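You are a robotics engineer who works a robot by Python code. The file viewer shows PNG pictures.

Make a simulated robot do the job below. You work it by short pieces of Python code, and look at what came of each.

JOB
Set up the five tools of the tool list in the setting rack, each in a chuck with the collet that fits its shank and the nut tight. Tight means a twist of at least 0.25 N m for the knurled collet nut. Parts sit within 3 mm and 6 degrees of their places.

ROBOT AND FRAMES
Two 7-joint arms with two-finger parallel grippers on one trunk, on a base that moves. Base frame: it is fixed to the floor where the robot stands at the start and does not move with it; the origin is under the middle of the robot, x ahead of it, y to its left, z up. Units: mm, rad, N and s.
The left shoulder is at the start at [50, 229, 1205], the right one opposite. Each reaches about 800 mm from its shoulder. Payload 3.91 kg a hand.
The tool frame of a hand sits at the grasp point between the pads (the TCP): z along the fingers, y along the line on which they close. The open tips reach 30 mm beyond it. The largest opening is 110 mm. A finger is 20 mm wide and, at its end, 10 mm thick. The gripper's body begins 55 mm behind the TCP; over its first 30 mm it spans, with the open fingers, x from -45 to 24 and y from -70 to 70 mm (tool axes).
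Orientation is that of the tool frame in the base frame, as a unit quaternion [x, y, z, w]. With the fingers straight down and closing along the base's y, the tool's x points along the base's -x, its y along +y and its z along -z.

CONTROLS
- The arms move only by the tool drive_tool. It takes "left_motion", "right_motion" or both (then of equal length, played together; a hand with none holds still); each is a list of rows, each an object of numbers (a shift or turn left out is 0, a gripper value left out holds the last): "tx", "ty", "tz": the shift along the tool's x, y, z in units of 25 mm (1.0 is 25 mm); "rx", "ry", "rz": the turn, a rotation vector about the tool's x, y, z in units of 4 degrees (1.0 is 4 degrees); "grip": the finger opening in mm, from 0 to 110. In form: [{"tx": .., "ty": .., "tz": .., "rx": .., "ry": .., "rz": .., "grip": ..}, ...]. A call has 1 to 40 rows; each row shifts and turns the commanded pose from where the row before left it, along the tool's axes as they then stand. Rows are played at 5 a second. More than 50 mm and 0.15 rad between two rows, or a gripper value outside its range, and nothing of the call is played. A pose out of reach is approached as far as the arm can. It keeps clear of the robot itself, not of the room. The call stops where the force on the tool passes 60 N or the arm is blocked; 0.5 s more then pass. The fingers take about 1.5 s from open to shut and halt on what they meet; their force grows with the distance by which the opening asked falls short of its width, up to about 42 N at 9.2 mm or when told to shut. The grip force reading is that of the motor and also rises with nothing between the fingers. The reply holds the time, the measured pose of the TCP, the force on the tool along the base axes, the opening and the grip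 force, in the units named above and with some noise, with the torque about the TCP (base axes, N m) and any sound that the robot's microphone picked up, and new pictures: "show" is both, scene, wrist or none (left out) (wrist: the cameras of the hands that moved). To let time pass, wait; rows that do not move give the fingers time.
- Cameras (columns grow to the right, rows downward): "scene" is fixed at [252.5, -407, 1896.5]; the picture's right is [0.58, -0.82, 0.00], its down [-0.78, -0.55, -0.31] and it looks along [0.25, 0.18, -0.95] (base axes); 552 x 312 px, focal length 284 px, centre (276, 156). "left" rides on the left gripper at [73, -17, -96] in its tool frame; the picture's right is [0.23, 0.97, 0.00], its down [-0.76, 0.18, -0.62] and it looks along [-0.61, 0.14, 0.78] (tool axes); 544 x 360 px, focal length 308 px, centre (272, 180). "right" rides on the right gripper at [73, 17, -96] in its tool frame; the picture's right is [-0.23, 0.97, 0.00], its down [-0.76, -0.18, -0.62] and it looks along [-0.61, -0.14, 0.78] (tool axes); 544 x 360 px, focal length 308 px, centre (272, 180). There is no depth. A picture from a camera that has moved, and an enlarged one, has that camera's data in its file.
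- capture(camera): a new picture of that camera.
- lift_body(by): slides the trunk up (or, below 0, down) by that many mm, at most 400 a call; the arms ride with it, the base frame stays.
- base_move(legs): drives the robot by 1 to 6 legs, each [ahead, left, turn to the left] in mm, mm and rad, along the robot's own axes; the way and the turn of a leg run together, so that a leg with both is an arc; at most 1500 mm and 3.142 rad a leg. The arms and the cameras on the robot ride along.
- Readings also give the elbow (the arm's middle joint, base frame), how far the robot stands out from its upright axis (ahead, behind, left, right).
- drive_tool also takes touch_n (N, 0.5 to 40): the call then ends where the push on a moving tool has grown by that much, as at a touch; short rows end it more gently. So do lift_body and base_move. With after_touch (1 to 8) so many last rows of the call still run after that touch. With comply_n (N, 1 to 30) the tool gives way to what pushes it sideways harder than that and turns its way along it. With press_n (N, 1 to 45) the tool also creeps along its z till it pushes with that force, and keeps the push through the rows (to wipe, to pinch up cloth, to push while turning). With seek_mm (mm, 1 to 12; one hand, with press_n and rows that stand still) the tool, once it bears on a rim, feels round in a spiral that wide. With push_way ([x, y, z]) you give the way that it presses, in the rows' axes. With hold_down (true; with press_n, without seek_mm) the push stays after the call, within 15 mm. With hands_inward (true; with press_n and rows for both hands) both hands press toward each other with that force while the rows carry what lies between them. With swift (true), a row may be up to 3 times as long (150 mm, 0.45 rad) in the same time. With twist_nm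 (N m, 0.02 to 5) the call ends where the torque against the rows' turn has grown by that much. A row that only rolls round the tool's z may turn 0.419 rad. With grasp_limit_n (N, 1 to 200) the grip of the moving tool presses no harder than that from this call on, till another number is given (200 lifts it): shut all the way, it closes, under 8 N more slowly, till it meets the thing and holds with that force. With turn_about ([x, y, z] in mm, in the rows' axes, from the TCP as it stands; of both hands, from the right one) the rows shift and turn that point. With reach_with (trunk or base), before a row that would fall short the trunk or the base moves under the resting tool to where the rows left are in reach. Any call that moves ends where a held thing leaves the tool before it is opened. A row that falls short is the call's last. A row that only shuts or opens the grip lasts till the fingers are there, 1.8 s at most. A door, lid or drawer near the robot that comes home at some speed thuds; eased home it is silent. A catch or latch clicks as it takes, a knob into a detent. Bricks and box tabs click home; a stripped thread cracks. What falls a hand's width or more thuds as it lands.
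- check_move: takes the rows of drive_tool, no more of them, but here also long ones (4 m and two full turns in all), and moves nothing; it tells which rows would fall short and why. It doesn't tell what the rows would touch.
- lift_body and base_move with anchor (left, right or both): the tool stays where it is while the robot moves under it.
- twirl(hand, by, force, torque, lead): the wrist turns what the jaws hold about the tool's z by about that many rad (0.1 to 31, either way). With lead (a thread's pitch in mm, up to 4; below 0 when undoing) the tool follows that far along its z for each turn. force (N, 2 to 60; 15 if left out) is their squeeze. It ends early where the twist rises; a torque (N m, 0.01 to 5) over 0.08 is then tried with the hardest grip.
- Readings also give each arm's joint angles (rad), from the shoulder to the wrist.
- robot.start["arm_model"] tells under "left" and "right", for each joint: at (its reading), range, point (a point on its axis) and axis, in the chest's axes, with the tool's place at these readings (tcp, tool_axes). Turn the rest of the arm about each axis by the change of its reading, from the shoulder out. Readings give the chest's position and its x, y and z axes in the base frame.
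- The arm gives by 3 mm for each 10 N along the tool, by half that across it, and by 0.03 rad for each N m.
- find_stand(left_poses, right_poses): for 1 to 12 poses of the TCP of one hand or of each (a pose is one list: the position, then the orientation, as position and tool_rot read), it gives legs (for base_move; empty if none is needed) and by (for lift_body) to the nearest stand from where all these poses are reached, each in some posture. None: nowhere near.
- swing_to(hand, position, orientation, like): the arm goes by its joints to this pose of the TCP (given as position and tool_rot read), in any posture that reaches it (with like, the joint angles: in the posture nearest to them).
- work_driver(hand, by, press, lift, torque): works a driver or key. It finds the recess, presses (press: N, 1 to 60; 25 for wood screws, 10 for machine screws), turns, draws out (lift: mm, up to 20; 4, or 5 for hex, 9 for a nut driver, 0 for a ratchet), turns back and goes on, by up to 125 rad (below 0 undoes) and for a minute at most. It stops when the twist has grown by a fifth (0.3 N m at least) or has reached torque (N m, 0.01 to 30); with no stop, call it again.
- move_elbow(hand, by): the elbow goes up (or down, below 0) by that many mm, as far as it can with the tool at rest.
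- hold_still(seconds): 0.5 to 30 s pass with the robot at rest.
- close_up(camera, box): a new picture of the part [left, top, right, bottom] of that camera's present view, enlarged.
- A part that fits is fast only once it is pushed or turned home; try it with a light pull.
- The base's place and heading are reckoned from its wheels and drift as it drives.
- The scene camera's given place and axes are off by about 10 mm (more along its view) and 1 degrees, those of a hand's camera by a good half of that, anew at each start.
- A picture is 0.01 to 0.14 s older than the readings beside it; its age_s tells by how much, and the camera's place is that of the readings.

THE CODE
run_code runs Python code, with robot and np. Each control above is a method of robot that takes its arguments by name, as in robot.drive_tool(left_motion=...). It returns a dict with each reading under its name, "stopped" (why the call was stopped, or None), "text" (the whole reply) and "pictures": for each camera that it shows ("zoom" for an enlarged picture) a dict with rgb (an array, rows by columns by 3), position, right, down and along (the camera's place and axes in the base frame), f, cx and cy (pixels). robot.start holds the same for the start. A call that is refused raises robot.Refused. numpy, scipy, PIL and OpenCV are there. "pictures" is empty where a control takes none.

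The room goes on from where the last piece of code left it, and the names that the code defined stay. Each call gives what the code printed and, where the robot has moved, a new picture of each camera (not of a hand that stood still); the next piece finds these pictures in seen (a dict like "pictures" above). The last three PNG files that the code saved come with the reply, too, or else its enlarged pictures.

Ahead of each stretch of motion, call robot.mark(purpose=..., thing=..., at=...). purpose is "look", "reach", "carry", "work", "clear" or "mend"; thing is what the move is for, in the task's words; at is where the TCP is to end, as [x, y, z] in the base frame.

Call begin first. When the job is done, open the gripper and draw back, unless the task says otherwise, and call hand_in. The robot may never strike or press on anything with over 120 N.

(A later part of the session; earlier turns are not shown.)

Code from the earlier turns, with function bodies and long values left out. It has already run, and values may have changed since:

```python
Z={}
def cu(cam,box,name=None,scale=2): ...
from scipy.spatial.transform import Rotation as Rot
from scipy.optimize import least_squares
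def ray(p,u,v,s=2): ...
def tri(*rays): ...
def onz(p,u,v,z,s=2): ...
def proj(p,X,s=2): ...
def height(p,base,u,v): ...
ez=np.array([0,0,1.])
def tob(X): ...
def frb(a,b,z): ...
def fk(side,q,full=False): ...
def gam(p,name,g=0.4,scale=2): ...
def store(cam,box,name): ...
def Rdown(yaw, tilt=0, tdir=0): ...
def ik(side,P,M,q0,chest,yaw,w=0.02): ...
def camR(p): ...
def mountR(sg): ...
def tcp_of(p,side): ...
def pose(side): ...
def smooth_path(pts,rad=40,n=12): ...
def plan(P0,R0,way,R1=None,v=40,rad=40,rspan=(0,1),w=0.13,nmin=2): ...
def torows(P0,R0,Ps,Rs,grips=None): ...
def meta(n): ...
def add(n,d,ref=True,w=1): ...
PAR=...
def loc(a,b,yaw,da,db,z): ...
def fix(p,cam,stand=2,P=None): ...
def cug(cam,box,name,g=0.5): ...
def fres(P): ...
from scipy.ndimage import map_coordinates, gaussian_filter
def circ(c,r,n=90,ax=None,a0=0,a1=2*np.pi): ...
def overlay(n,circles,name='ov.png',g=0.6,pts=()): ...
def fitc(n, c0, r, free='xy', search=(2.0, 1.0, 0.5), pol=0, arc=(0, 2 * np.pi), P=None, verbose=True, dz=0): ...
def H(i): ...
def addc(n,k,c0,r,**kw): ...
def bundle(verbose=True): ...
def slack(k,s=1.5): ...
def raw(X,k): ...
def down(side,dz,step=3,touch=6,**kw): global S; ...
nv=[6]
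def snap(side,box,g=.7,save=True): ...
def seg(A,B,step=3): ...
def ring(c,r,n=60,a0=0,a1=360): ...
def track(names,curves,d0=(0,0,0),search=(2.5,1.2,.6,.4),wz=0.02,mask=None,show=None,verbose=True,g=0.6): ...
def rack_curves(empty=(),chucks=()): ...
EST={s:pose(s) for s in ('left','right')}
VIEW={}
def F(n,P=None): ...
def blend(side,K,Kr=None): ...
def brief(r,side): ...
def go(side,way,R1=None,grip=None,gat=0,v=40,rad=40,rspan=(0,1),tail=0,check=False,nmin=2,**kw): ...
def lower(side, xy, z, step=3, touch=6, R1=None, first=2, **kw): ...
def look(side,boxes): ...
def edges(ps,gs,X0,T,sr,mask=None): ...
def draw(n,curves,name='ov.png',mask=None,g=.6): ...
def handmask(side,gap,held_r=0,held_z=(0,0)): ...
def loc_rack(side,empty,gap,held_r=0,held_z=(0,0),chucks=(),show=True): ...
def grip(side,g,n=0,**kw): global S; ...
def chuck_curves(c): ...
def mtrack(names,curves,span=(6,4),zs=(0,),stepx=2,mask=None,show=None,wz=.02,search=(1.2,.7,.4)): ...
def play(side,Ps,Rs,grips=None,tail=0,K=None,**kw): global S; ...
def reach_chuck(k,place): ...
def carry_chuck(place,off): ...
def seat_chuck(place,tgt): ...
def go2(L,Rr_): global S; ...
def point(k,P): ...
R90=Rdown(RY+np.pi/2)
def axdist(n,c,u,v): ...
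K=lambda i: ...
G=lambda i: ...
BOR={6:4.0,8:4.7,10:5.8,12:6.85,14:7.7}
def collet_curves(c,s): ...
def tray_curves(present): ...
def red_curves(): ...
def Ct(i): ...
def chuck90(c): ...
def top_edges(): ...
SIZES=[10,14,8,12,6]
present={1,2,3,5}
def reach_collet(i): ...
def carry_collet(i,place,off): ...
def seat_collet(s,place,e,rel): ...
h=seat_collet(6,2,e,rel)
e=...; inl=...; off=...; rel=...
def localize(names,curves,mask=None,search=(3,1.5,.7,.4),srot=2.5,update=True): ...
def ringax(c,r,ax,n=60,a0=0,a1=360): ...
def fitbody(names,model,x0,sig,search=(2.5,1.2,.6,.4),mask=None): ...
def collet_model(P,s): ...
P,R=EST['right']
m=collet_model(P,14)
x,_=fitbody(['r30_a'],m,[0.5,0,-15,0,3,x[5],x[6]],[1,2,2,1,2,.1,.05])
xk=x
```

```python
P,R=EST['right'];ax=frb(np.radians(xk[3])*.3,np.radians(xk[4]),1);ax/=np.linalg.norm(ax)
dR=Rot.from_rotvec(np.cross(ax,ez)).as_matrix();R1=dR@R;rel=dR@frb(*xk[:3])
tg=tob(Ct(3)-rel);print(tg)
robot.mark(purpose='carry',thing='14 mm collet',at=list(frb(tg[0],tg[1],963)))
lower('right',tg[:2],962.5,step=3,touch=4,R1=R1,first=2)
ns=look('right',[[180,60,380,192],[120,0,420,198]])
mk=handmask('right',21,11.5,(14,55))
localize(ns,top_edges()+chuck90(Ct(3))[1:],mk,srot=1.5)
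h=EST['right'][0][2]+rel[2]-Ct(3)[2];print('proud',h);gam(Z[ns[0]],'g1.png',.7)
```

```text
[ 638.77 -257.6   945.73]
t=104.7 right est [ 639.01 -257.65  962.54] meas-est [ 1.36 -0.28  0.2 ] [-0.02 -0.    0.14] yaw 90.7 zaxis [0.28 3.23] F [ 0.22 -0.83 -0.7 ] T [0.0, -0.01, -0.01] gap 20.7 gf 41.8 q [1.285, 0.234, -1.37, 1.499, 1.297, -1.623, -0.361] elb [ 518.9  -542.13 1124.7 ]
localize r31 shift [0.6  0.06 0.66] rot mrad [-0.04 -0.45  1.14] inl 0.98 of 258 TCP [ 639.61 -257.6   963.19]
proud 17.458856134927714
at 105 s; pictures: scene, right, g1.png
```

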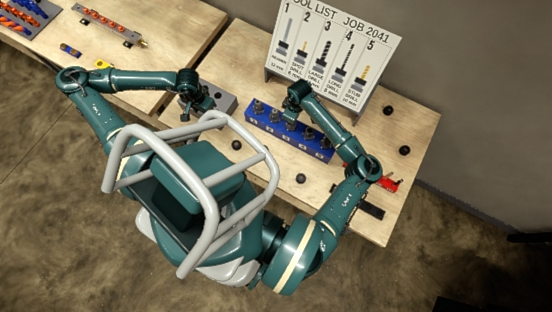

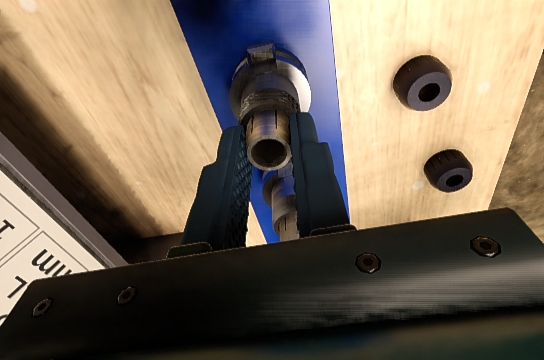

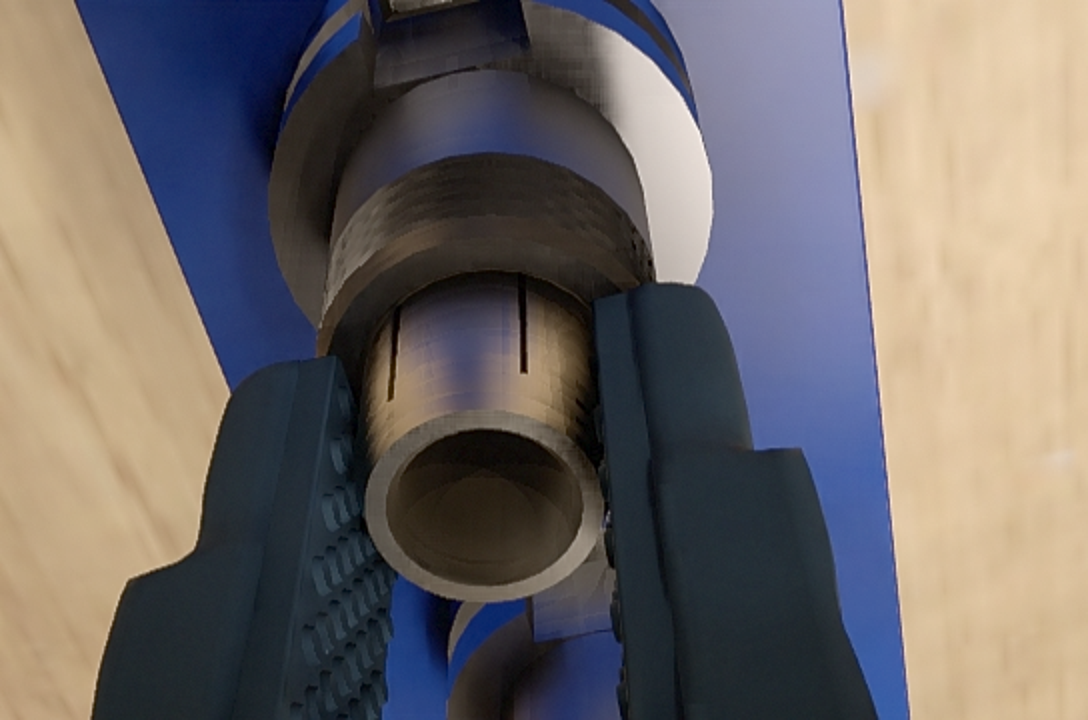

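```python
robot.mark(purpose='clear',thing='14 mm collet',at=list(EST['right'][0]))
grip('right',36)
ns=look('right',[[180,60,380,192]])
d,inl=mtrack(ns[:1],collet_curves(Ct(3)+[0,0,13],14),span=(0,0),zs=(-2,0,2,4),show='seat.png')
if abs(d[2])<2: off,inl=reach_collet(3)
```

```text
t=105.3 right est [ 639.61 -257.6   963.19] meas-est [ 0.35 -0.06  1.69] [ 0.09  0.02 -0.11] yaw 90.8 zaxis [0.31 3.23] F [-0.33 -0.23 -0.08] T [0.01, -0.01, 0.03] gap 36.0 gf 0.0 q [1.286, 0.234, -1.368, 1.501, 1.299, -1.625, -0.361] elb [ 517.17 -540.25 1127.9 ]
track [ 0.54 -0.15 -0.52] sd [0.03 0.18 0.25] inl 0.96 of 100
t=108.9 right est [ 521.55 -621.32  862.19] meas-est [-0.62 -0.65  0.73] [ 0.08  0.2  -0.01] yaw 90.6 zaxis [-0.13  0.07] F [0.66 0.64 0.7 ] T [0.01, 0.0, -0.03] gap 36.0 gf 0.1 q [1.005, 1.358, -1.464, 2.011, 1.269, -1.225, -0.885] elb [ 294.91 -791.73 1160.7 ]
track [0.29 0.55 1.07] sd [0.03 0.1  0.14] inl 0.94 of 100
localize r33 shift [-0.15 -0.62  0.96] rot mrad [ 0.82  0.81 -0.  ] inl 0.90 of 584 TCP [ 521.11 -622.49  862.09]
r33_a circle [ 522.17 -619.54  840.79] r 5.02 inl 1.00
collet-TCP [  1.06   2.96 -21.29]
at 109 s; pictures: scene, right, seat.png, grasp.png
```

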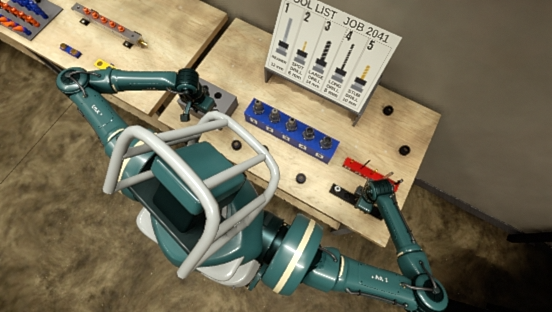

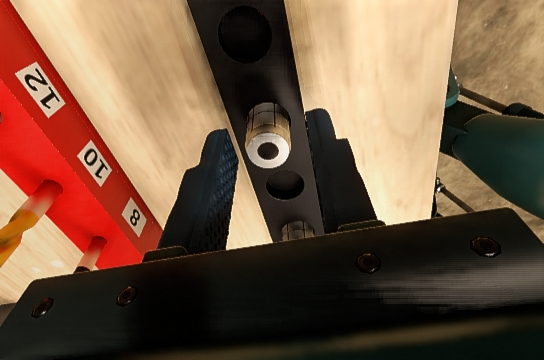

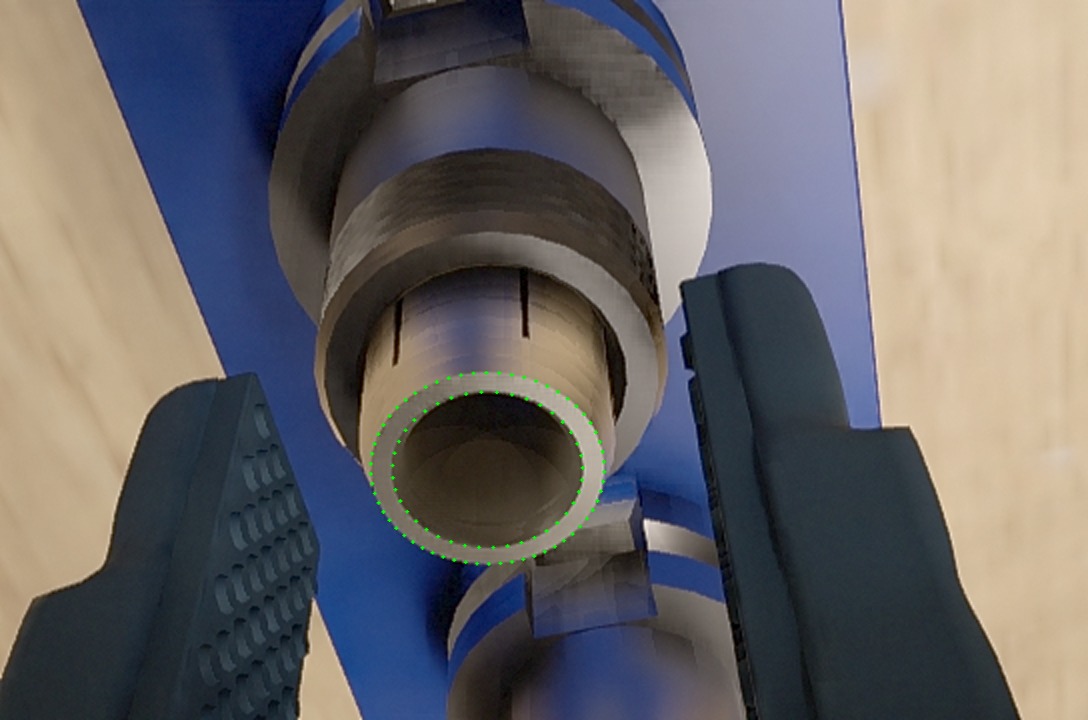

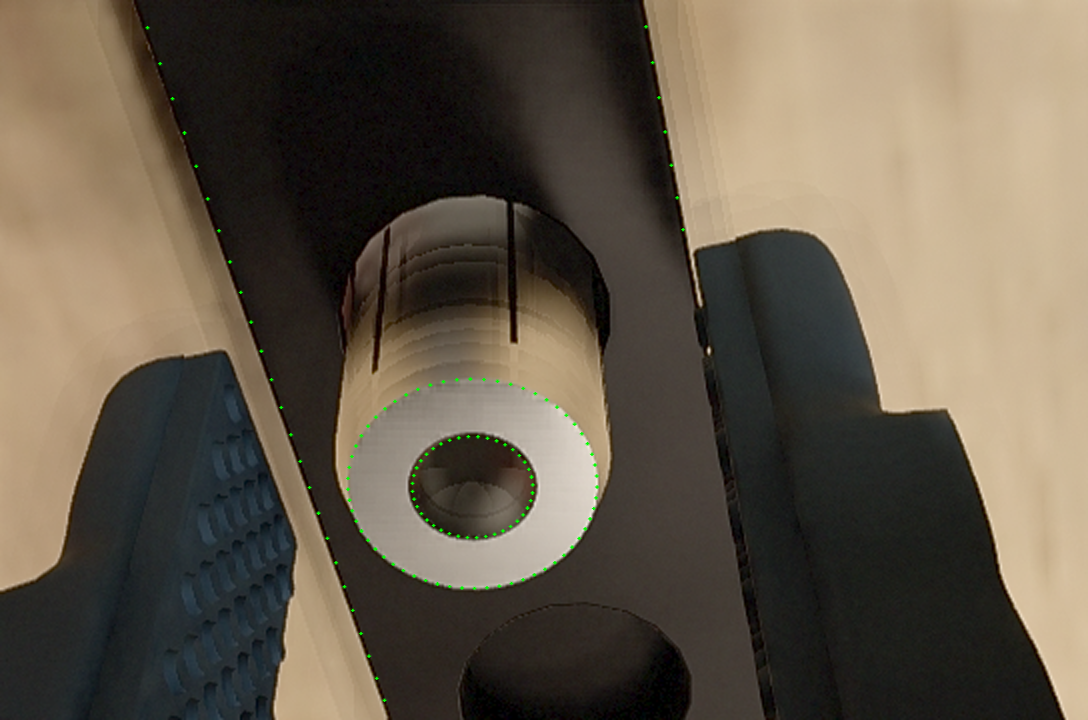

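```python
BOR.update({6:4.0,8:4.98,10:5.97,12:6.93,14:7.92})
def carry_collet(i,place,off):
    s=SIZES[i-1];P,R=EST['right']
    if abs(off[0])>1.5 or abs(off[1])>3.5 or not -20.6<off[2]<-17:
        dl=frb(off[0],off[1],off[2]+18.7);play('right',[P+dl],[R],K=0);off=np.array([0,0,-18.7])
    grip('right',0);present.discard(i)
    pb=tob(EST['right'][0]);h=H(place)
    robot.mark(purpose='carry',thing='%d mm collet'%s,at=list(frb(h[0],h[1],964)))
    go('right',[(pb[0],pb[1],1012),(h[0],h[1]-off[1],1012),(h[0],h[1]-off[1],998)],R90,v=42,rad=[45,12],tail=1)
    ns=look('right',[[180,60,380,192],[120,0,420,198]])
    mk=handmask('right',21,11.5,(16,55))
    d,inl=mtrack(ns[:1],chuck90(Ct(place)),span=(2,2),mask=mk,wz=1);VIEW[ns[0][:-2]]=(EST['right'][0]-d,EST['right'][1]);EST['right']=VIEW[ns[0][:-2]]
    mk=handmask('right',21,11.5,(16,55))
    localize(ns,top_edges()+chuck90(Ct(place)),mk,search=(2,1,.6,.4),srot=1.5)
    mk=handmask('right',21,11.5,(16,55))
    d,inl=track(ns[:1],chuck90(Ct(place)),mask=mk,search=(1,.5),wz=10)
    P,R=EST['right'];m=collet_model(P,s)
    x,inl2=fitbody(ns[:1],m,[0,off[1],off[2],0,0,34.4,11],[1,2,1,.7,.7,.1,.05],search=(1.5,.8,.4))
    ck=P+frb(*x[:3]);cb=ck-frb(np.radians(x[3]),np.radians(x[4]),0)*25
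    draw(ns[0],top_edges()+chuck90(Ct(place)+d)+m(x))
    e=tob(Ct(place)+d-cb);print('collet->bore',e)
    return e,min(inl,inl2),ck-P
e,inl,rel=carry_collet(3,4,off)
```

```text
t=109.5 right est [ 522.17 -619.54  859.49] meas-est [1.65 1.08 0.71] [0.01 0.11 0.04] yaw 90.6 zaxis [-0.19  0.12] F [-0.41 -0.06  0.9 ] T [-0.01, -0.01, 0.01] gap 36.0 gf 0.0 q [1.002, 1.346, -1.464, 2.005, 1.262, -1.223, -0.876] elb [ 300.93 -785.59 1156.9 ]
t=110.3 right est [ 522.17 -619.54  859.49] meas-est [1.58 1.11 0.63] [0.02 0.09 0.05] yaw 90.6 zaxis [-0.19  0.12] F [ 0.07  0.08 -0.16] T [-0.01, -0.03, -0.01] gap 21.0 gf 42.4 q [1.002, 1.346, -1.464, 2.005, 1.262, -1.223, -0.876] elb [ 300.93 -785.59 1156.9 ]
t=113.5 right est [ 639.57 -332.57  998.29] meas-est [-0.    0.69  0.24] [-0.21  0.08  0.08] yaw 90.7 zaxis [-0.07 -0.13] F [-0.08  1.21 -2.3 ] T [0.01, 0.0, 0.0] gap 21.0 gf 42.8 q [1.339, 0.414, -1.332, 1.63, 1.365, -1.73, -0.408] elb [ 507.87 -593.6  1146.8 ]
track [-0.26 -1.43 -0.01] sd [0.03 0.06 0.14] inl 0.94 of 111
localize r34 shift [ 0.27  0.51 -1.35] rot mrad [-1.72  0.01  0.44] inl 0.95 of 381 TCP [ 640.11 -330.63  996.95]
track [ 0.13  0.02 -0.  ] sd [0.03 0.05 0.02] inl 0.92 of 111
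fit [ -0.21  -1.07 -18.27   0.4    0.54  34.41  11.  ] sd [0.06 0.2  0.32 0.13 0.19 0.1  0.05] inl 0.97
collet->bore [ -0.01  -1.45 -46.73]
at 113 s; pictures: scene, right, ov.png
```

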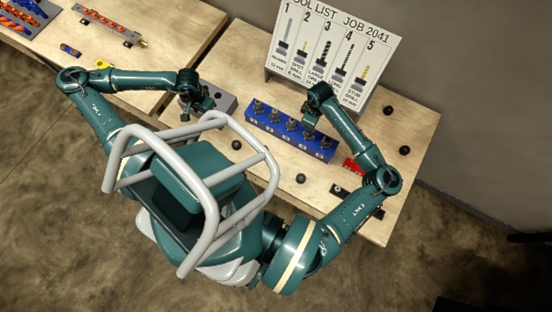

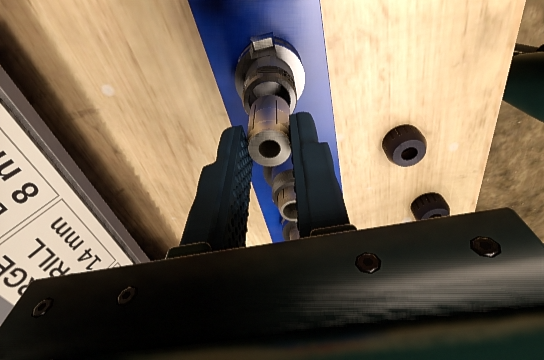

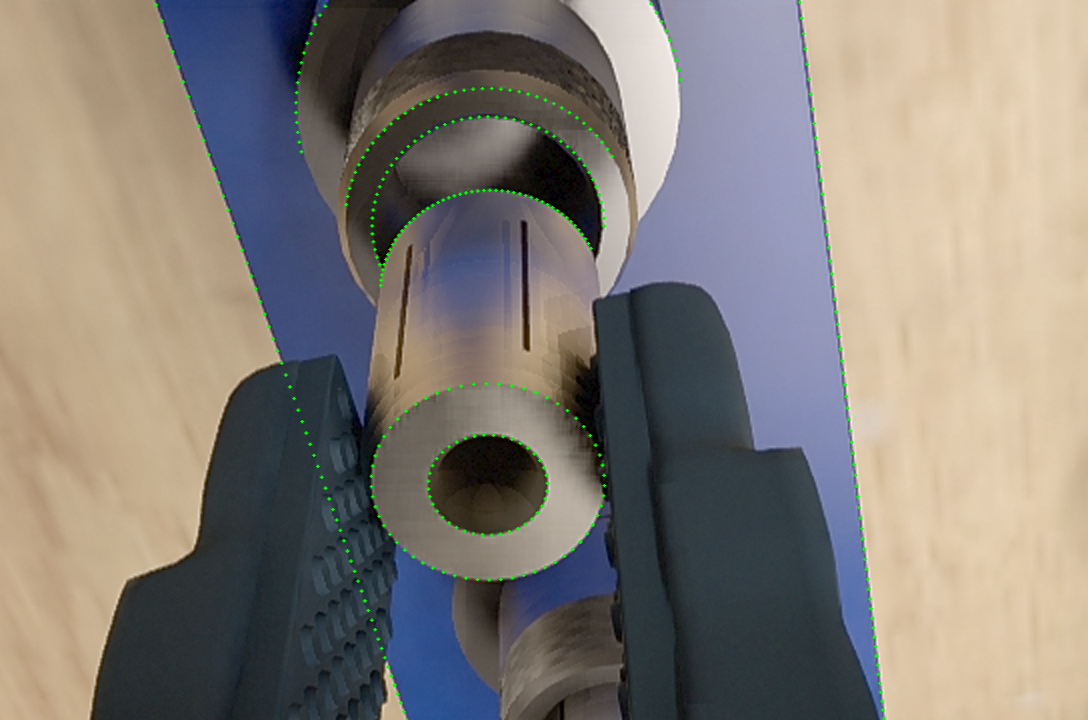

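```python
h=seat_collet(8,4,e,rel)
if h<16:
    off,inl=reach_collet(1)
    if inl>.7: e,inl,rel=carry_collet(1,5,off)
```

```text
t=116.4 right est [ 640.12 -331.86  964.09] meas-est [0. 0. 0.] [0. 0. 0.] yaw 90.7 zaxis [-0.2  -0.35] F [-0.72 -1.24 -0.2 ] T [0.01, 0.0, -0.02] gap 21.0 gf 42.2 q [1.281, 0.419, -1.361, 1.62, 1.311, -1.674, -0.424] elb [ 502.27 -595.37 1127.2 ]
   >> stopped in row 11 (right hand): the force on the tool changed by as much as was asked; the commanded pose now lies on the row's line, as far along as the tool got
localize r35 shift [ 0.53  0.17 -0.71] rot mrad [-1.06  0.15  0.5 ] inl 0.95 of 258 TCP [ 640.62 -331.91  963.38]
collet proud 13.159499287419635
t=116.9 right est [ 640.62 -331.91  963.38] meas-est [-0.52  0.05  0.61] [-0.07  0.12  0.02] yaw 90.7 zaxis [-0.09 -0.29] F [-0.17  0.15  0.43] T [-0.01, 0.02, -0.02] gap 36.0 gf 0.0 q [1.281, 0.419, -1.361, 1.62, 1.311, -1.674, -0.424] elb [ 502.27 -595.37 1127.2 ]
track [0.65 0.09 0.17] sd [0.03 0.17 0.27] inl 0.97 of 100
t=119.9 right est [ 521.82 -530.31  861.73] meas-est [0.47 0.13 0.36] [-0.1  -0.03  0.02] yaw 90.6 zaxis [ 0.01 -0.07] F [ 0.26 -0.43 -0.1 ] T [0.0, 0.03, -0.02] gap 36.0 gf 0.1 q [0.929, 1.136, -1.391, 2.096, 1.129, -1.358, -0.599] elb [ 346.27 -762.56 1124.1 ]
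track [0.57 0.61 1.  ] sd [0.03 0.09 0.14] inl 0.98 of 100
localize r37 shift [-0.17 -0.56  0.96] rot mrad [-1.06 -1.55  0.33] inl 0.94 of 515 TCP [ 521.08 -531.48  861.69]
r37_a circle [ 521.4  -530.39  840.79] r 5.80 inl 0.60
collet-TCP [  0.32   1.08 -20.89]
t=120.6 right est [ 521.4  -530.39  859.49] meas-est [-0.01  0.32 -0.91] [-0.03  0.08  0.02] yaw 90.6 zaxis [ 0.08 -0.15] F [ 0.   0.  -0.1] T [-0.03, 0.02, -0.05] gap 36.0 gf 0.1 q [0.923, 1.133, -1.395, 2.093, 1.124, -1.354, -0.595] elb [ 344.82 -762.02 1122.5 ]
t=121.3 right est [ 521.4  -530.39  859.49] meas-est [-0.23  0.06 -0.36] [0.34 0.28 0.06] yaw 90.6 zaxis [ 0.08 -0.15] F [ 0.27  0.07 -0.08] T [0.02, -0.05, 0.03] gap 20.9 gf 42.0 q [0.923, 1.133, -1.391, 2.087, 1.134, -1.349, -0.604] elb [ 344.02 -761.94 1122.  ]
t=123.8 right est [ 640.27 -408.35  998.39] meas-est [-0.09  0.04  0.32] [0.11 0.13 0.01] yaw 90.6 zaxis [-0.08  0.08] F [ 0.76  0.63 -0.9 ] T [-0.02, 0.0, -0.01] gap 20.9 gf 41.7 q [1.302, 0.632, -1.279, 1.73, 1.381, -1.728, -0.531] elb [ 480.45 -656.54 1144.6 ]
track [-0.47  0.2   0.63] sd [0.03 0.06 0.14] inl 0.97 of 113
localize r38 shift [ 0.32  0.29 -0.96] rot mrad [ 1.32  0.43 -0.08] inl 0.94 of 396 TCP [ 641.05 -408.26  996.8 ]
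track [ 0.2   0.09 -0.  ] sd [0.03 0.04 0.02] inl 0.92 of 113
fit [ -0.19  -0.46 -17.61   0.07   0.24  34.41  11.  ] sd [0.06 0.2  0.31 0.13 0.19 0.1  0.05] inl 0.99
collet->bore [ -0.25   0.52 -47.23]
at 124 s; pictures: scene, right, seat.png, grasp.png, ov.png
```

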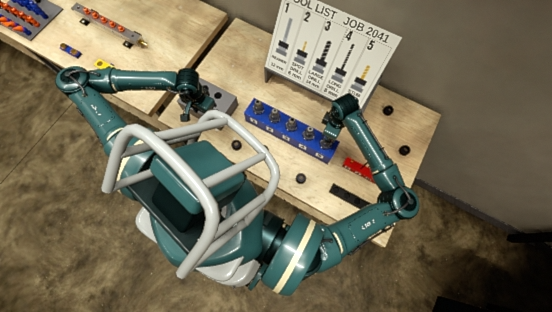

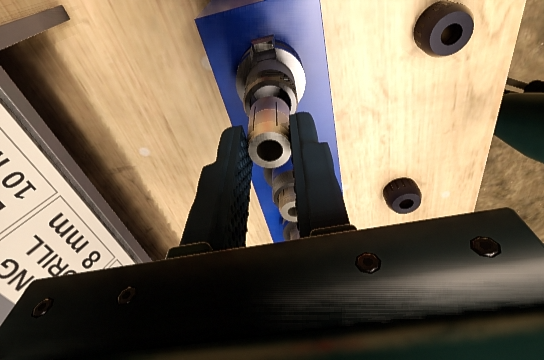

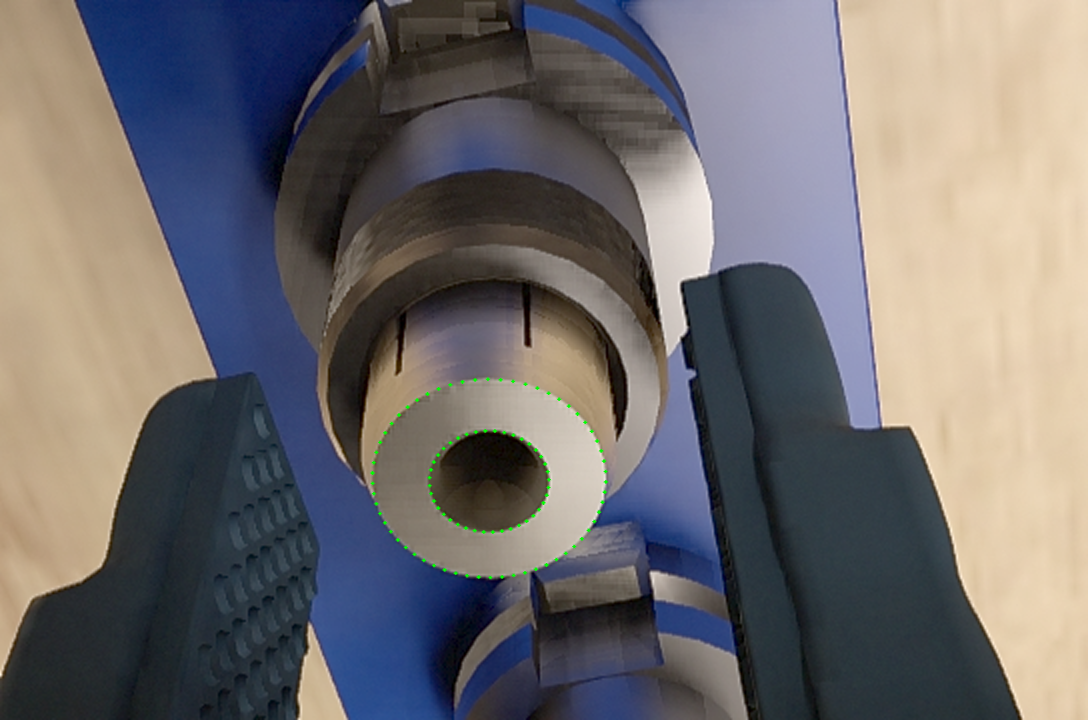

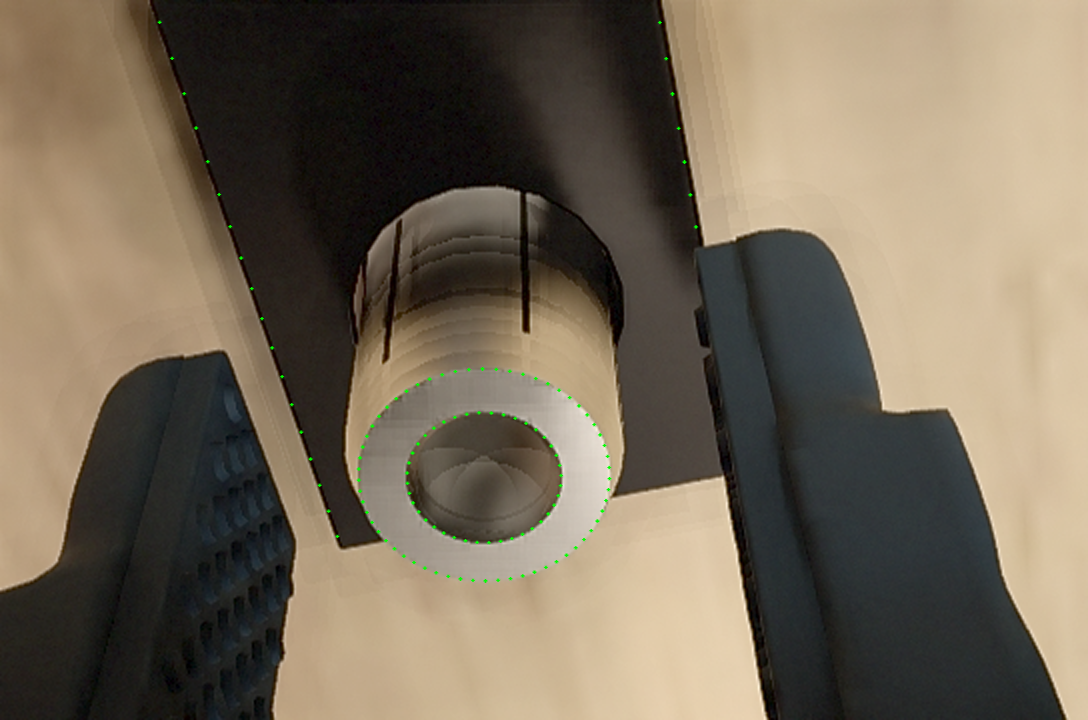

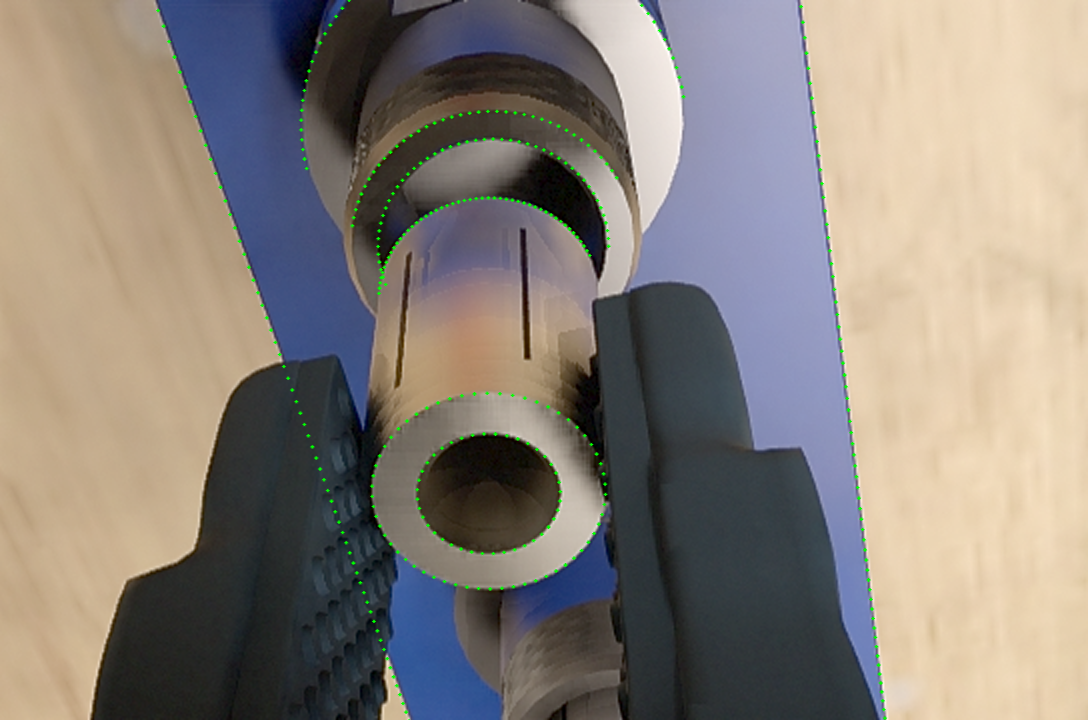

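```python
store('right',[400,0,490,62],ns[0][:-1]+'n') if False else None
h=seat_collet(10,5,e,rel)
k_='r%d'%nv[0]
full=Z[k_]
n3=frb(490.5,-389,827.5);u,v=proj(F(k_),n3,1);print(u,v)
cug('right',[int(u-65),max(0,int(v-55)),min(544,int(u+55)),int(v+45)],k_+'_n',.45)
```

```text
t=126.8 right est [ 641.36 -407.67  963.21] meas-est [0. 0. 0.] [0. 0. 0.] yaw 90.7 zaxis [-0.12  0.35] F [-0.33 -0.27  0.7 ] T [-0.02, 0.02, -0.01] gap 20.9 gf 41.7 q [1.241, 0.63, -1.309, 1.716, 1.321, -1.667, -0.545] elb [ 473.91 -655.71 1126.1 ]
   >> stopped in row 11 (right hand): the force on the tool changed by as much as was asked; the commanded pose now lies on the row's line, as far along as the tool got
localize r39 shift [ 0.38  0.18 -0.69] rot mrad [ 1.86 -0.18  0.93] inl 0.94 of 275 TCP [ 641.18 -407.56  962.52]
collet proud 12.957060868768394
t=127.4 right est [ 641.18 -407.56  962.52] meas-est [ 0.16 -0.11  0.58] [0.07 0.06 0.05] yaw 90.7 zaxis [-0.08  0.27] F [ 0.01 -0.01 -0.08] T [-0.01, 0.02, 0.02] gap 35.9 gf 0.0 q [1.241, 0.63, -1.309, 1.716, 1.321, -1.667, -0.545] elb [ 473.91 -655.71 1126.1 ]
track [0.67 0.41 0.07] sd [0.03 0.17 0.26] inl 0.97 of 100
478.9732296494092 44.710147018066095
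at 127 s; pictures: scene, right, seat.png, r40_n.png
```

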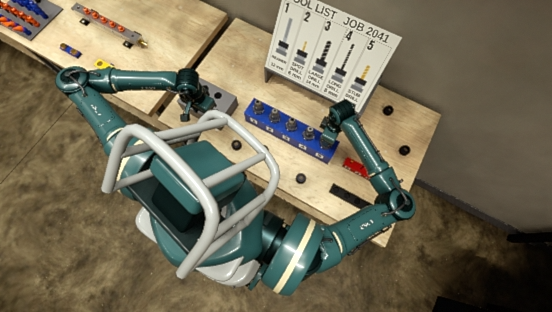

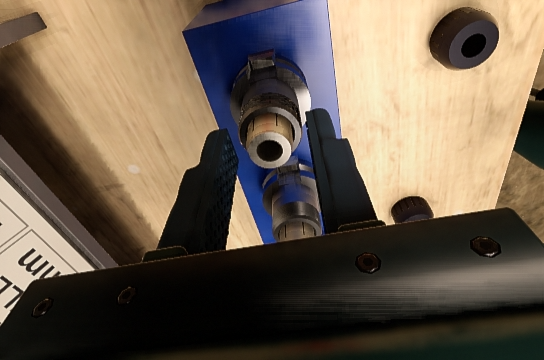

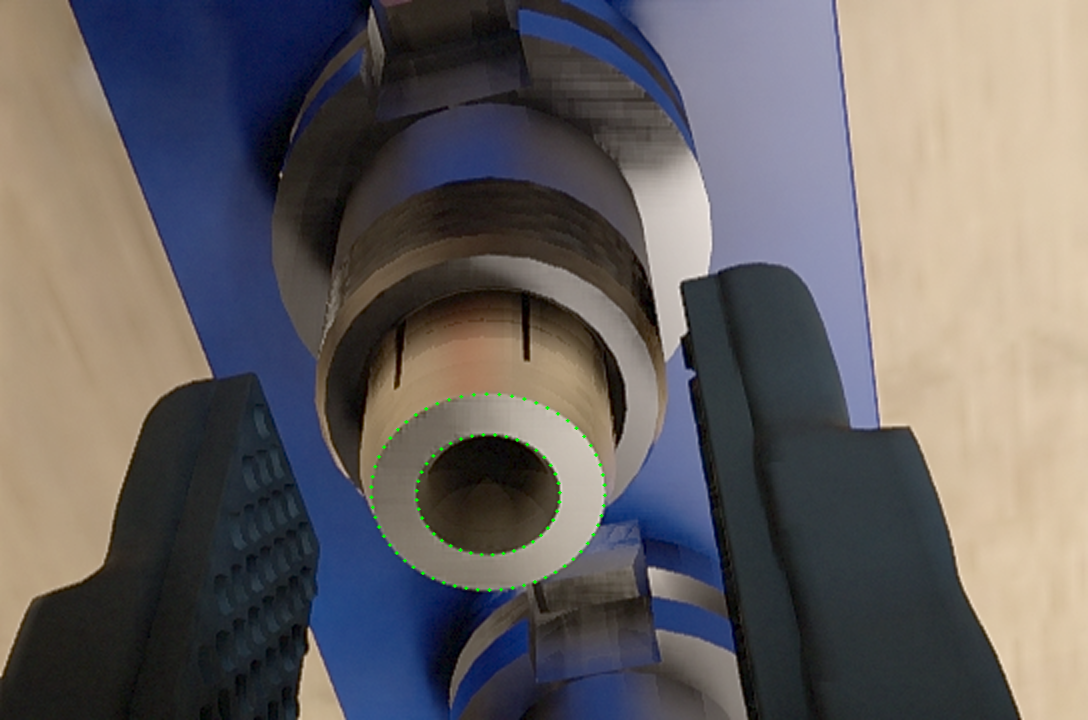

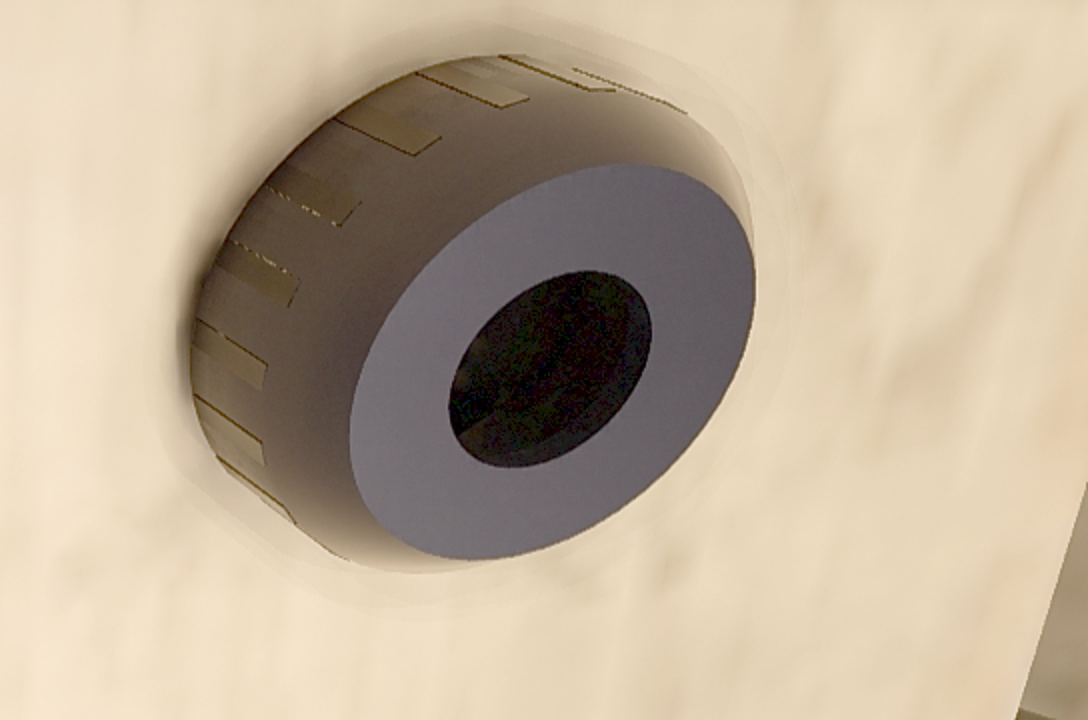

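```python
zt=PAR['zt'];p=F('r40_n')
for h in (22,24,26,28):
    c=onz(p,552,368,zt+h)
    print(h,tob(c),[round(np.linalg.norm((onz(p,u,v,zt)-c)[:2]),1) for u,v in [(191,355),(265,186),(415,72),(203,430)]],[round(np.linalg.norm((onz(p,u,v,zt+h)-c)[:2]),1) for u,v in [(350,435),(756,290),(640,164),(470,560)]],[round(np.linalg.norm((onz(p,u,v,zt+h)-c)[:2]),1) for u,v in [(449,405),(652,335)]])
def nutm(x): 
    c=frb(x[0],x[1],zt);t=c+[0,0,x[2]]
    return [ring(t,x[3]),ring(t,x[4],40),ring(c,x[5],40,-85,45)]
c=tob(onz(p,552,368,zt+24))
xn,_=fitbody(['r40_n'],nutm,[c[0],c[1],24,17,8.5,21],[5,5,5,3,3,3])
draw('r40_n',nutm(xn),g=.45)
print([axdist('r40_n',frb(xn[0],xn[1],zt),u,v) for u,v in [(687,113),(720,148),(350,560),(410,573)]])
NUT={}
for n,pn,(u,v) in (('n1','s_nuts',(230,143)),('n2','s_nuts',(514,197)),('n3','s_nuts',(909,495)),('n4','s_nuts2',(417,123)),('n5','s_nuts2',(564,482))): NUT[n]=tob(onz(F(pn),u,v,zt+xn[2]));print(n,NUT[n])
X,e=tri(ray(F('l_nuts'),831,355),ray(F('s_nuts'),230,143));print(tob(X),e)
```

```text
22 [ 491.2  -387.24  822.58] [np.float64(23.2), np.float64(23.1), np.float64(22.5), np.float64(22.6)] [np.float64(17.4), np.float64(17.0), np.float64(16.9), np.float64(17.5)] [np.float64(8.8), np.float64(8.4)]
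24 [ 492.31 -388.04  824.58] [np.float64(22.1), np.float64(21.7), np.float64(21.5), np.float64(21.8)] [np.float64(17.3), np.float64(16.8), np.float64(16.8), np.float64(17.3)] [np.float64(8.7), np.float64(8.3)]
26 [ 493.42 -388.84  826.58] [np.float64(21.0), np.float64(20.3), np.float64(20.5), np.float64(21.1)] [np.float64(17.1), np.float64(16.7), np.float64(16.6), np.float64(17.2)] [np.float64(8.7), np.float64(8.3)]
28 [ 494.53 -389.65  828.58] [np.float64(20.0), np.float64(19.0), np.float64(19.5), np.float64(20.5)] [np.float64(17.0), np.float64(16.5), np.float64(16.5), np.float64(17.0)] [np.float64(8.6), np.float64(8.2)]
fit [ 493.46 -388.42   25.71   16.94    8.44   21.02] sd [0.15 0.1  0.27 0.04 0.04 0.14] inl 0.99
[(np.float64(20.93), np.float64(21.5)), (np.float64(19.49), np.float64(28.1)), (np.float64(20.56), np.float64(23.4)), (np.float64(18.52), np.float64(31.6))]
n1 [482.7  -92.81 826.29]
n2 [ 519.49 -199.9   826.29]
n3 [ 492.58 -389.21  826.29]
n4 [ 946.16 -570.59  826.29]
n5 [ 811.67 -700.13  826.29]
[482.48 -93.11 827.32] [0.04 0.04]
at 127 s; pictures: ov.png
```

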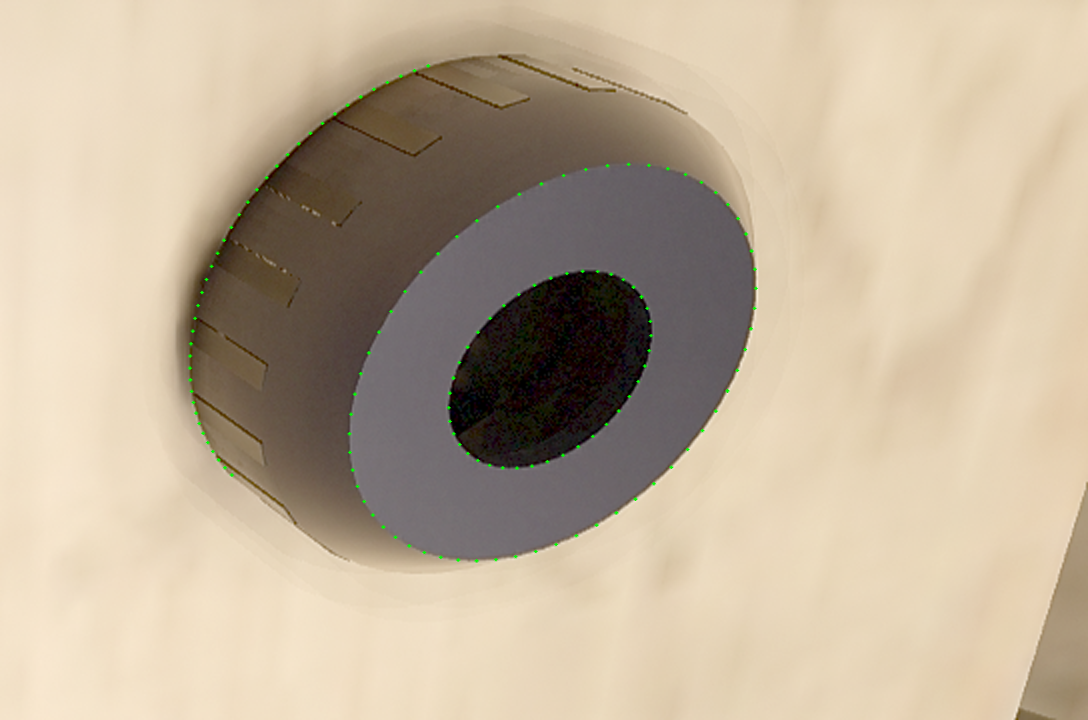

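```python
NUT['n3']=np.array([493.3,-388.6,zt+25.8])
def nut_curves(t,cam_dir=270): return [ring(t,16.94),ring(t,8.44,40),ring(t-[0,0,25.8],21.02,40,cam_dir-55,cam_dir+55)]
def reach_nut(side,n,Rg,cam_dir,zup=1000,via=None):
    pb=tob(EST[side][0]);t=NUT[n]
    robot.mark(purpose='reach',thing='collet nut',at=list(frb(t[0],t[1],zt+37)))
    way=([(pb[0],pb[1],zup)] if via is None else via)+[(t[0],t[1],zup),(t[0],t[1],zt+38)]
    go(side,way,Rg,grip=60,v=40,rad=[18]*(len(way)-2)+[50],tail=1)
    ns=look(side,[[150,50,400,215]])
    d,inl=mtrack(ns,nut_curves(frb(*t),cam_dir),span=(4,4),show='grasp.png',wz=.1)
    off=tob(frb(*t)+d-EST[side][0]);print('nut-TCP',off)
    return off,inl
off,inl=reach_nut('right','n3',R90,270)
```

```text
t=130.2 right est [ 493.86 -388.88  838.53] meas-est [ 0.46 -0.23 -0.04] [0.04 0.01 0.  ] yaw 90.6 zaxis [-0.    0.03] F [-0.32 -0.17 -0.6 ] T [0.01, 0.01, 0.02] gap 59.7 gf 0.1 q [0.935, 0.721, -1.515, 2.098, 0.976, -1.494, -0.195] elb [ 422.68 -679.36 1061.3 ]
track [ 0.12 -0.18 -0.3 ] sd [0.03 0.06 0.11] inl 1.00 of 140
nut-TCP [ -0.44   0.1  -12.46]
at 130 s; pictures: scene, right, grasp.png
```

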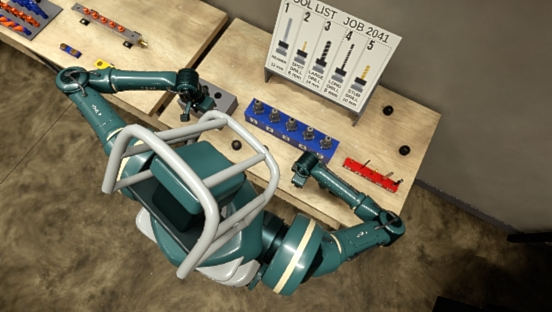

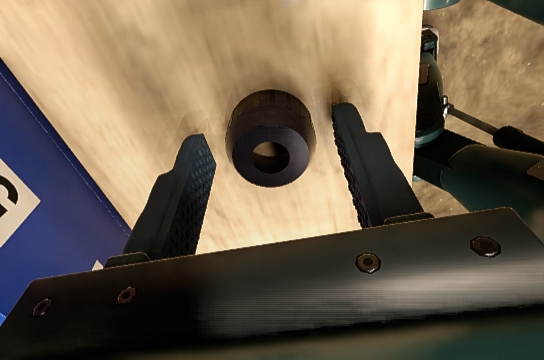

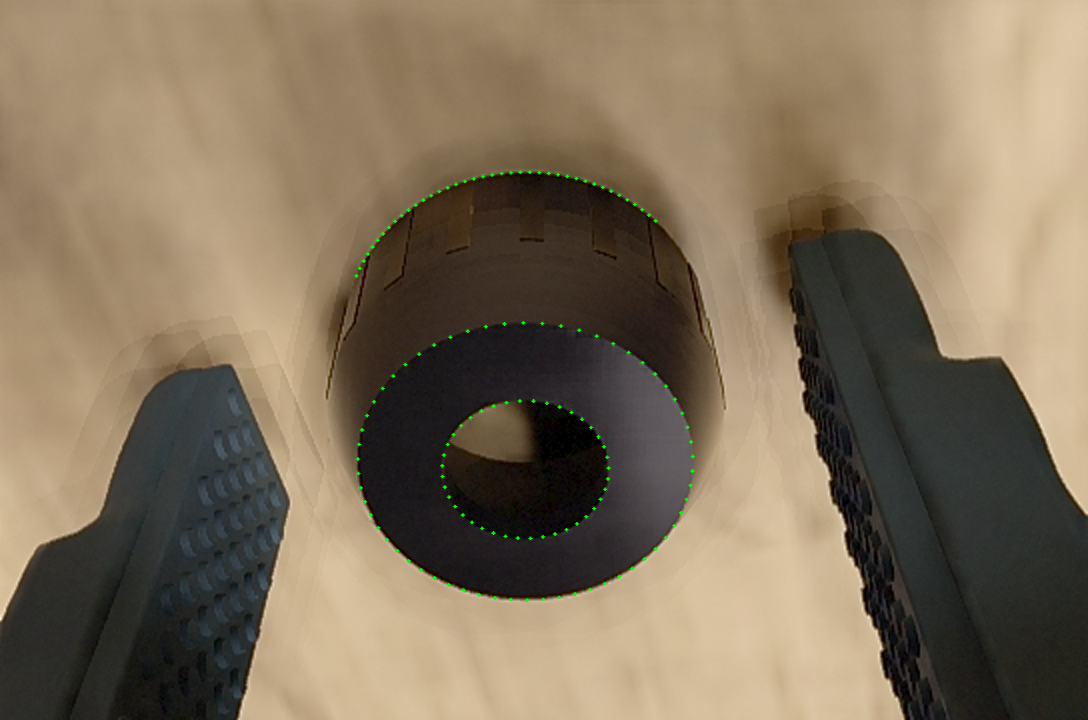

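```python
def nut_model(P,cam_dir):
    def m(x):
        c=P+frb(*x[:3]);ax=frb(np.radians(x[3]),np.radians(x[4]),1);ax/=np.linalg.norm(ax)
        return [ringax(c,16.94,ax),ringax(c,8.44,ax,40),ringax(c-ax*25.8,21.02,ax,40,cam_dir-55,cam_dir+55)]
    return m
def chuck_side(c,cam_dir):
    # parts of a chuck that stay in view under a held nut
    if cam_dir==270: return [ring(c-[0,0,31],23,20,195,245),ring(c-[0,0,31],23,20,295,345),ring(c-[0,0,31],16,24,215,325),ring(c,15,24,235,305)]
    return [ring(c-[0,0,31],23,40,120,240),ring(c-[0,0,31],16,24,130,230),ring(c,15,24,145,215)]
def take_nut(side,off):
    P,R=EST[side];dl=frb(off[0],off[1],off[2]+9.5)
    play(side,[P+dl,P+dl],[R,R],[48,0],K=0,tail=2)
def carry_nut(side,place,Rg,cam_dir,zs=995):
    pb=tob(EST[side][0]);h=H(place)
    robot.mark(purpose='carry',thing='collet nut',at=list(frb(h[0],h[1],965)))
    go(side,[(pb[0],pb[1],1008),(h[0],h[1],1008),(h[0],h[1],zs)],Rg,v=40,rad=[45,10],tail=1)
take_nut('right',off);carry_nut('right',5,R90,270)
ns=look('right',[[170,30,390,176],[120,0,420,198]])
P,R=EST['right'];m=nut_model(P,270)
x,inl=fitbody(ns[:1],m,[0,0,-9.5,0,0],[1,2,2,1,1],search=(2,1,.5,.4))
draw(ns[0],m(x)+chuck_side(Ct(5),270)+top_edges())
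```

```text
t=131.3 right est [ 493.42 -388.78  835.57] meas-est [-0.33 -0.08  0.34] [ 0.04 -0.02  0.  ] yaw 90.6 zaxis [0.   0.04] F [-0.25  0.02  0.61] T [-0.01, 0.04, -0.03] gap 40.0 gf 42.1 q [0.932, 0.721, -1.518, 2.094, 0.97, -1.491, -0.195] elb [ 419.73 -679.68 1058.5 ]
t=133.9 right est [ 639.55 -408.24  994.07] meas-est [-0.68  0.13 -0.76] [0.1  0.06 0.03] yaw 90.6 zaxis [-0.03  0.07] F [-0.44 -0.36 -0.8 ] T [0.01, -0.01, 0.04] gap 40.0 gf 41.7 q [1.281, 0.63, -1.258, 1.74, 1.363, -1.74, -0.527] elb [ 476.8  -656.89 1136.9 ]
fit [-0.08 -0.1  -9.74 -0.03 -0.14] sd [0.05 0.13 0.25 0.21 0.18] inl 0.97
at 134 s; pictures: scene, right, ov.png
```

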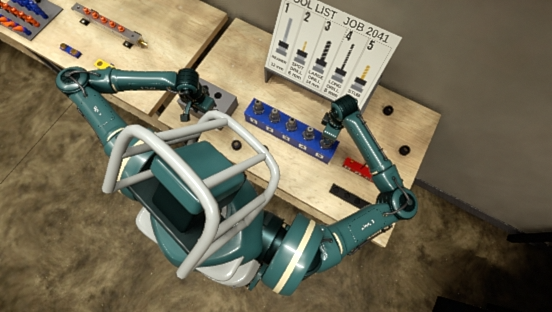

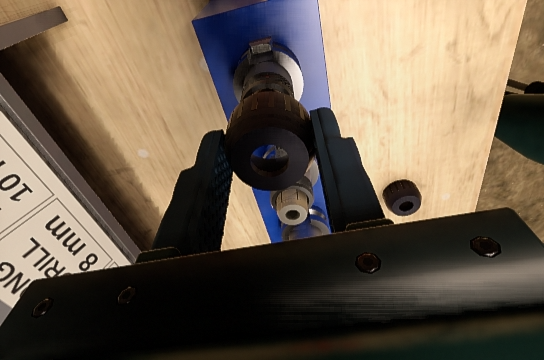

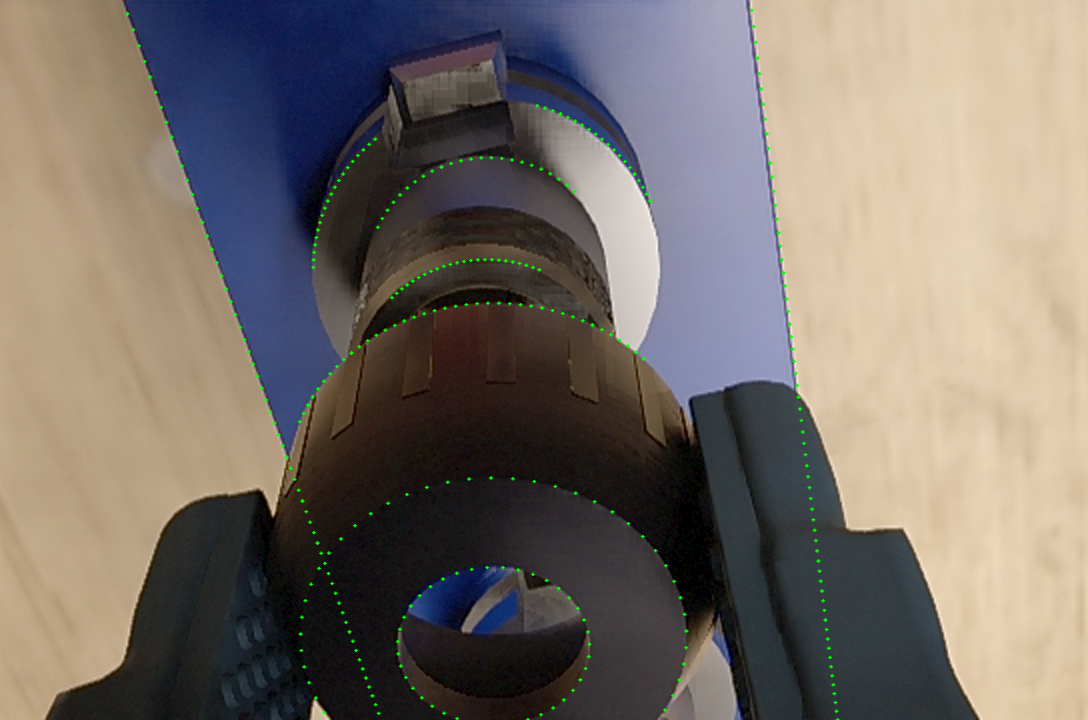

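```python
def aim_nut(side,place,cam_dir,ns):
    mk=handmask(side,40,21.5,(8,37));cs=chuck_side(Ct(place),cam_dir)
    localize(ns,(top_edges() if cam_dir==270 else rack_curves())+cs,mk,search=(2.5,1.2,.6,.4),srot=1.5)
    mk=handmask(side,40,21.5,(8,37))
    d,inl=track(ns[:1],cs,mask=mk,search=(1,.5),wz=10)
    P,R=EST[side];m=nut_model(P,cam_dir)
    x,inl2=fitbody(ns[:1],m,[0,0,-9.5,0,0],[1,2,2,1,1],search=(2,1,.5,.4))
    draw(ns[0],m(x)+chuck_side(Ct(place)+d,cam_dir)+top_edges())
    cb=P+frb(*x[:3])-frb(np.radians(x[3]),np.radians(x[4]),0)*22
    e=tob(Ct(place)+d-cb);print('nut->chuck',e)
    return e,min(inl,inl2),x
e,inl,xnut=aim_nut('right',5,270,ns)
pb=tob(EST['right'][0])
lower('right',pb[:2]+e[:2],955,step=3,touch=5)
ns=look('right',[[170,30,390,176],[120,0,420,198]])
localize(ns,top_edges()+chuck_side(Ct(5),270)[:3],handmask('right',40,21.5,(8,37)),srot=1.5)
P,R=EST['right'];m=nut_model(P,270)
x,inl=fitbody(ns[:1],m,xnut,[1,2,2,1,1],search=(2,1,.5,.4));print('nut top over chuck top',P[2]+x[2]-Ct(5)[2])
draw(ns[0],m(x)+chuck_side(Ct(5),270)[:3]+top_edges())
```

```text
localize r42 shift [-0.13 -0.06  0.36] rot mrad [1.07 0.05 0.25] inl 0.97 of 325 TCP [ 639.41 -408.29  994.43]
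track [0.24 0.02 0.  ] sd [0.04 0.03 0.01] inl 0.91 of 88
fit [-0.08 -0.09 -9.74  0.01 -0.2 ] sd [0.05 0.13 0.25 0.22 0.18] inl 0.96
nut->chuck [  1.29  -0.06 -52.74]
t=137.2 right est [ 640.05 -408.68  962.81] meas-est [0. 0. 0.] [0. 0. 0.] yaw 90.7 zaxis [0.1  0.06] F [-0.29  0.13  0.4 ] T [-0.01, 0.0, 0.02] gap 40.0 gf 41.9 q [1.248, 0.634, -1.311, 1.723, 1.323, -1.669, -0.539] elb [ 474.21 -658.75 1131.  ]
   >> stopped in row 14 (right hand): the force on the tool changed by as much as was asked; the commanded pose now lies on the row's line, as far along as the tool got
localize r43 shift [-0.08  0.26 -0.14] rot mrad [-0.45 -1.25  0.54] inl 0.97 of 274 TCP [ 640.62 -408.09  962.67]
fit [-0.07 -0.11 -9.66 -0.19 -0.23] sd [0.05 0.14 0.25 0.21 0.18] inl 0.97
nut top over chuck top 21.056325985843387
at 137 s; pictures: scene, right, ov.png
```

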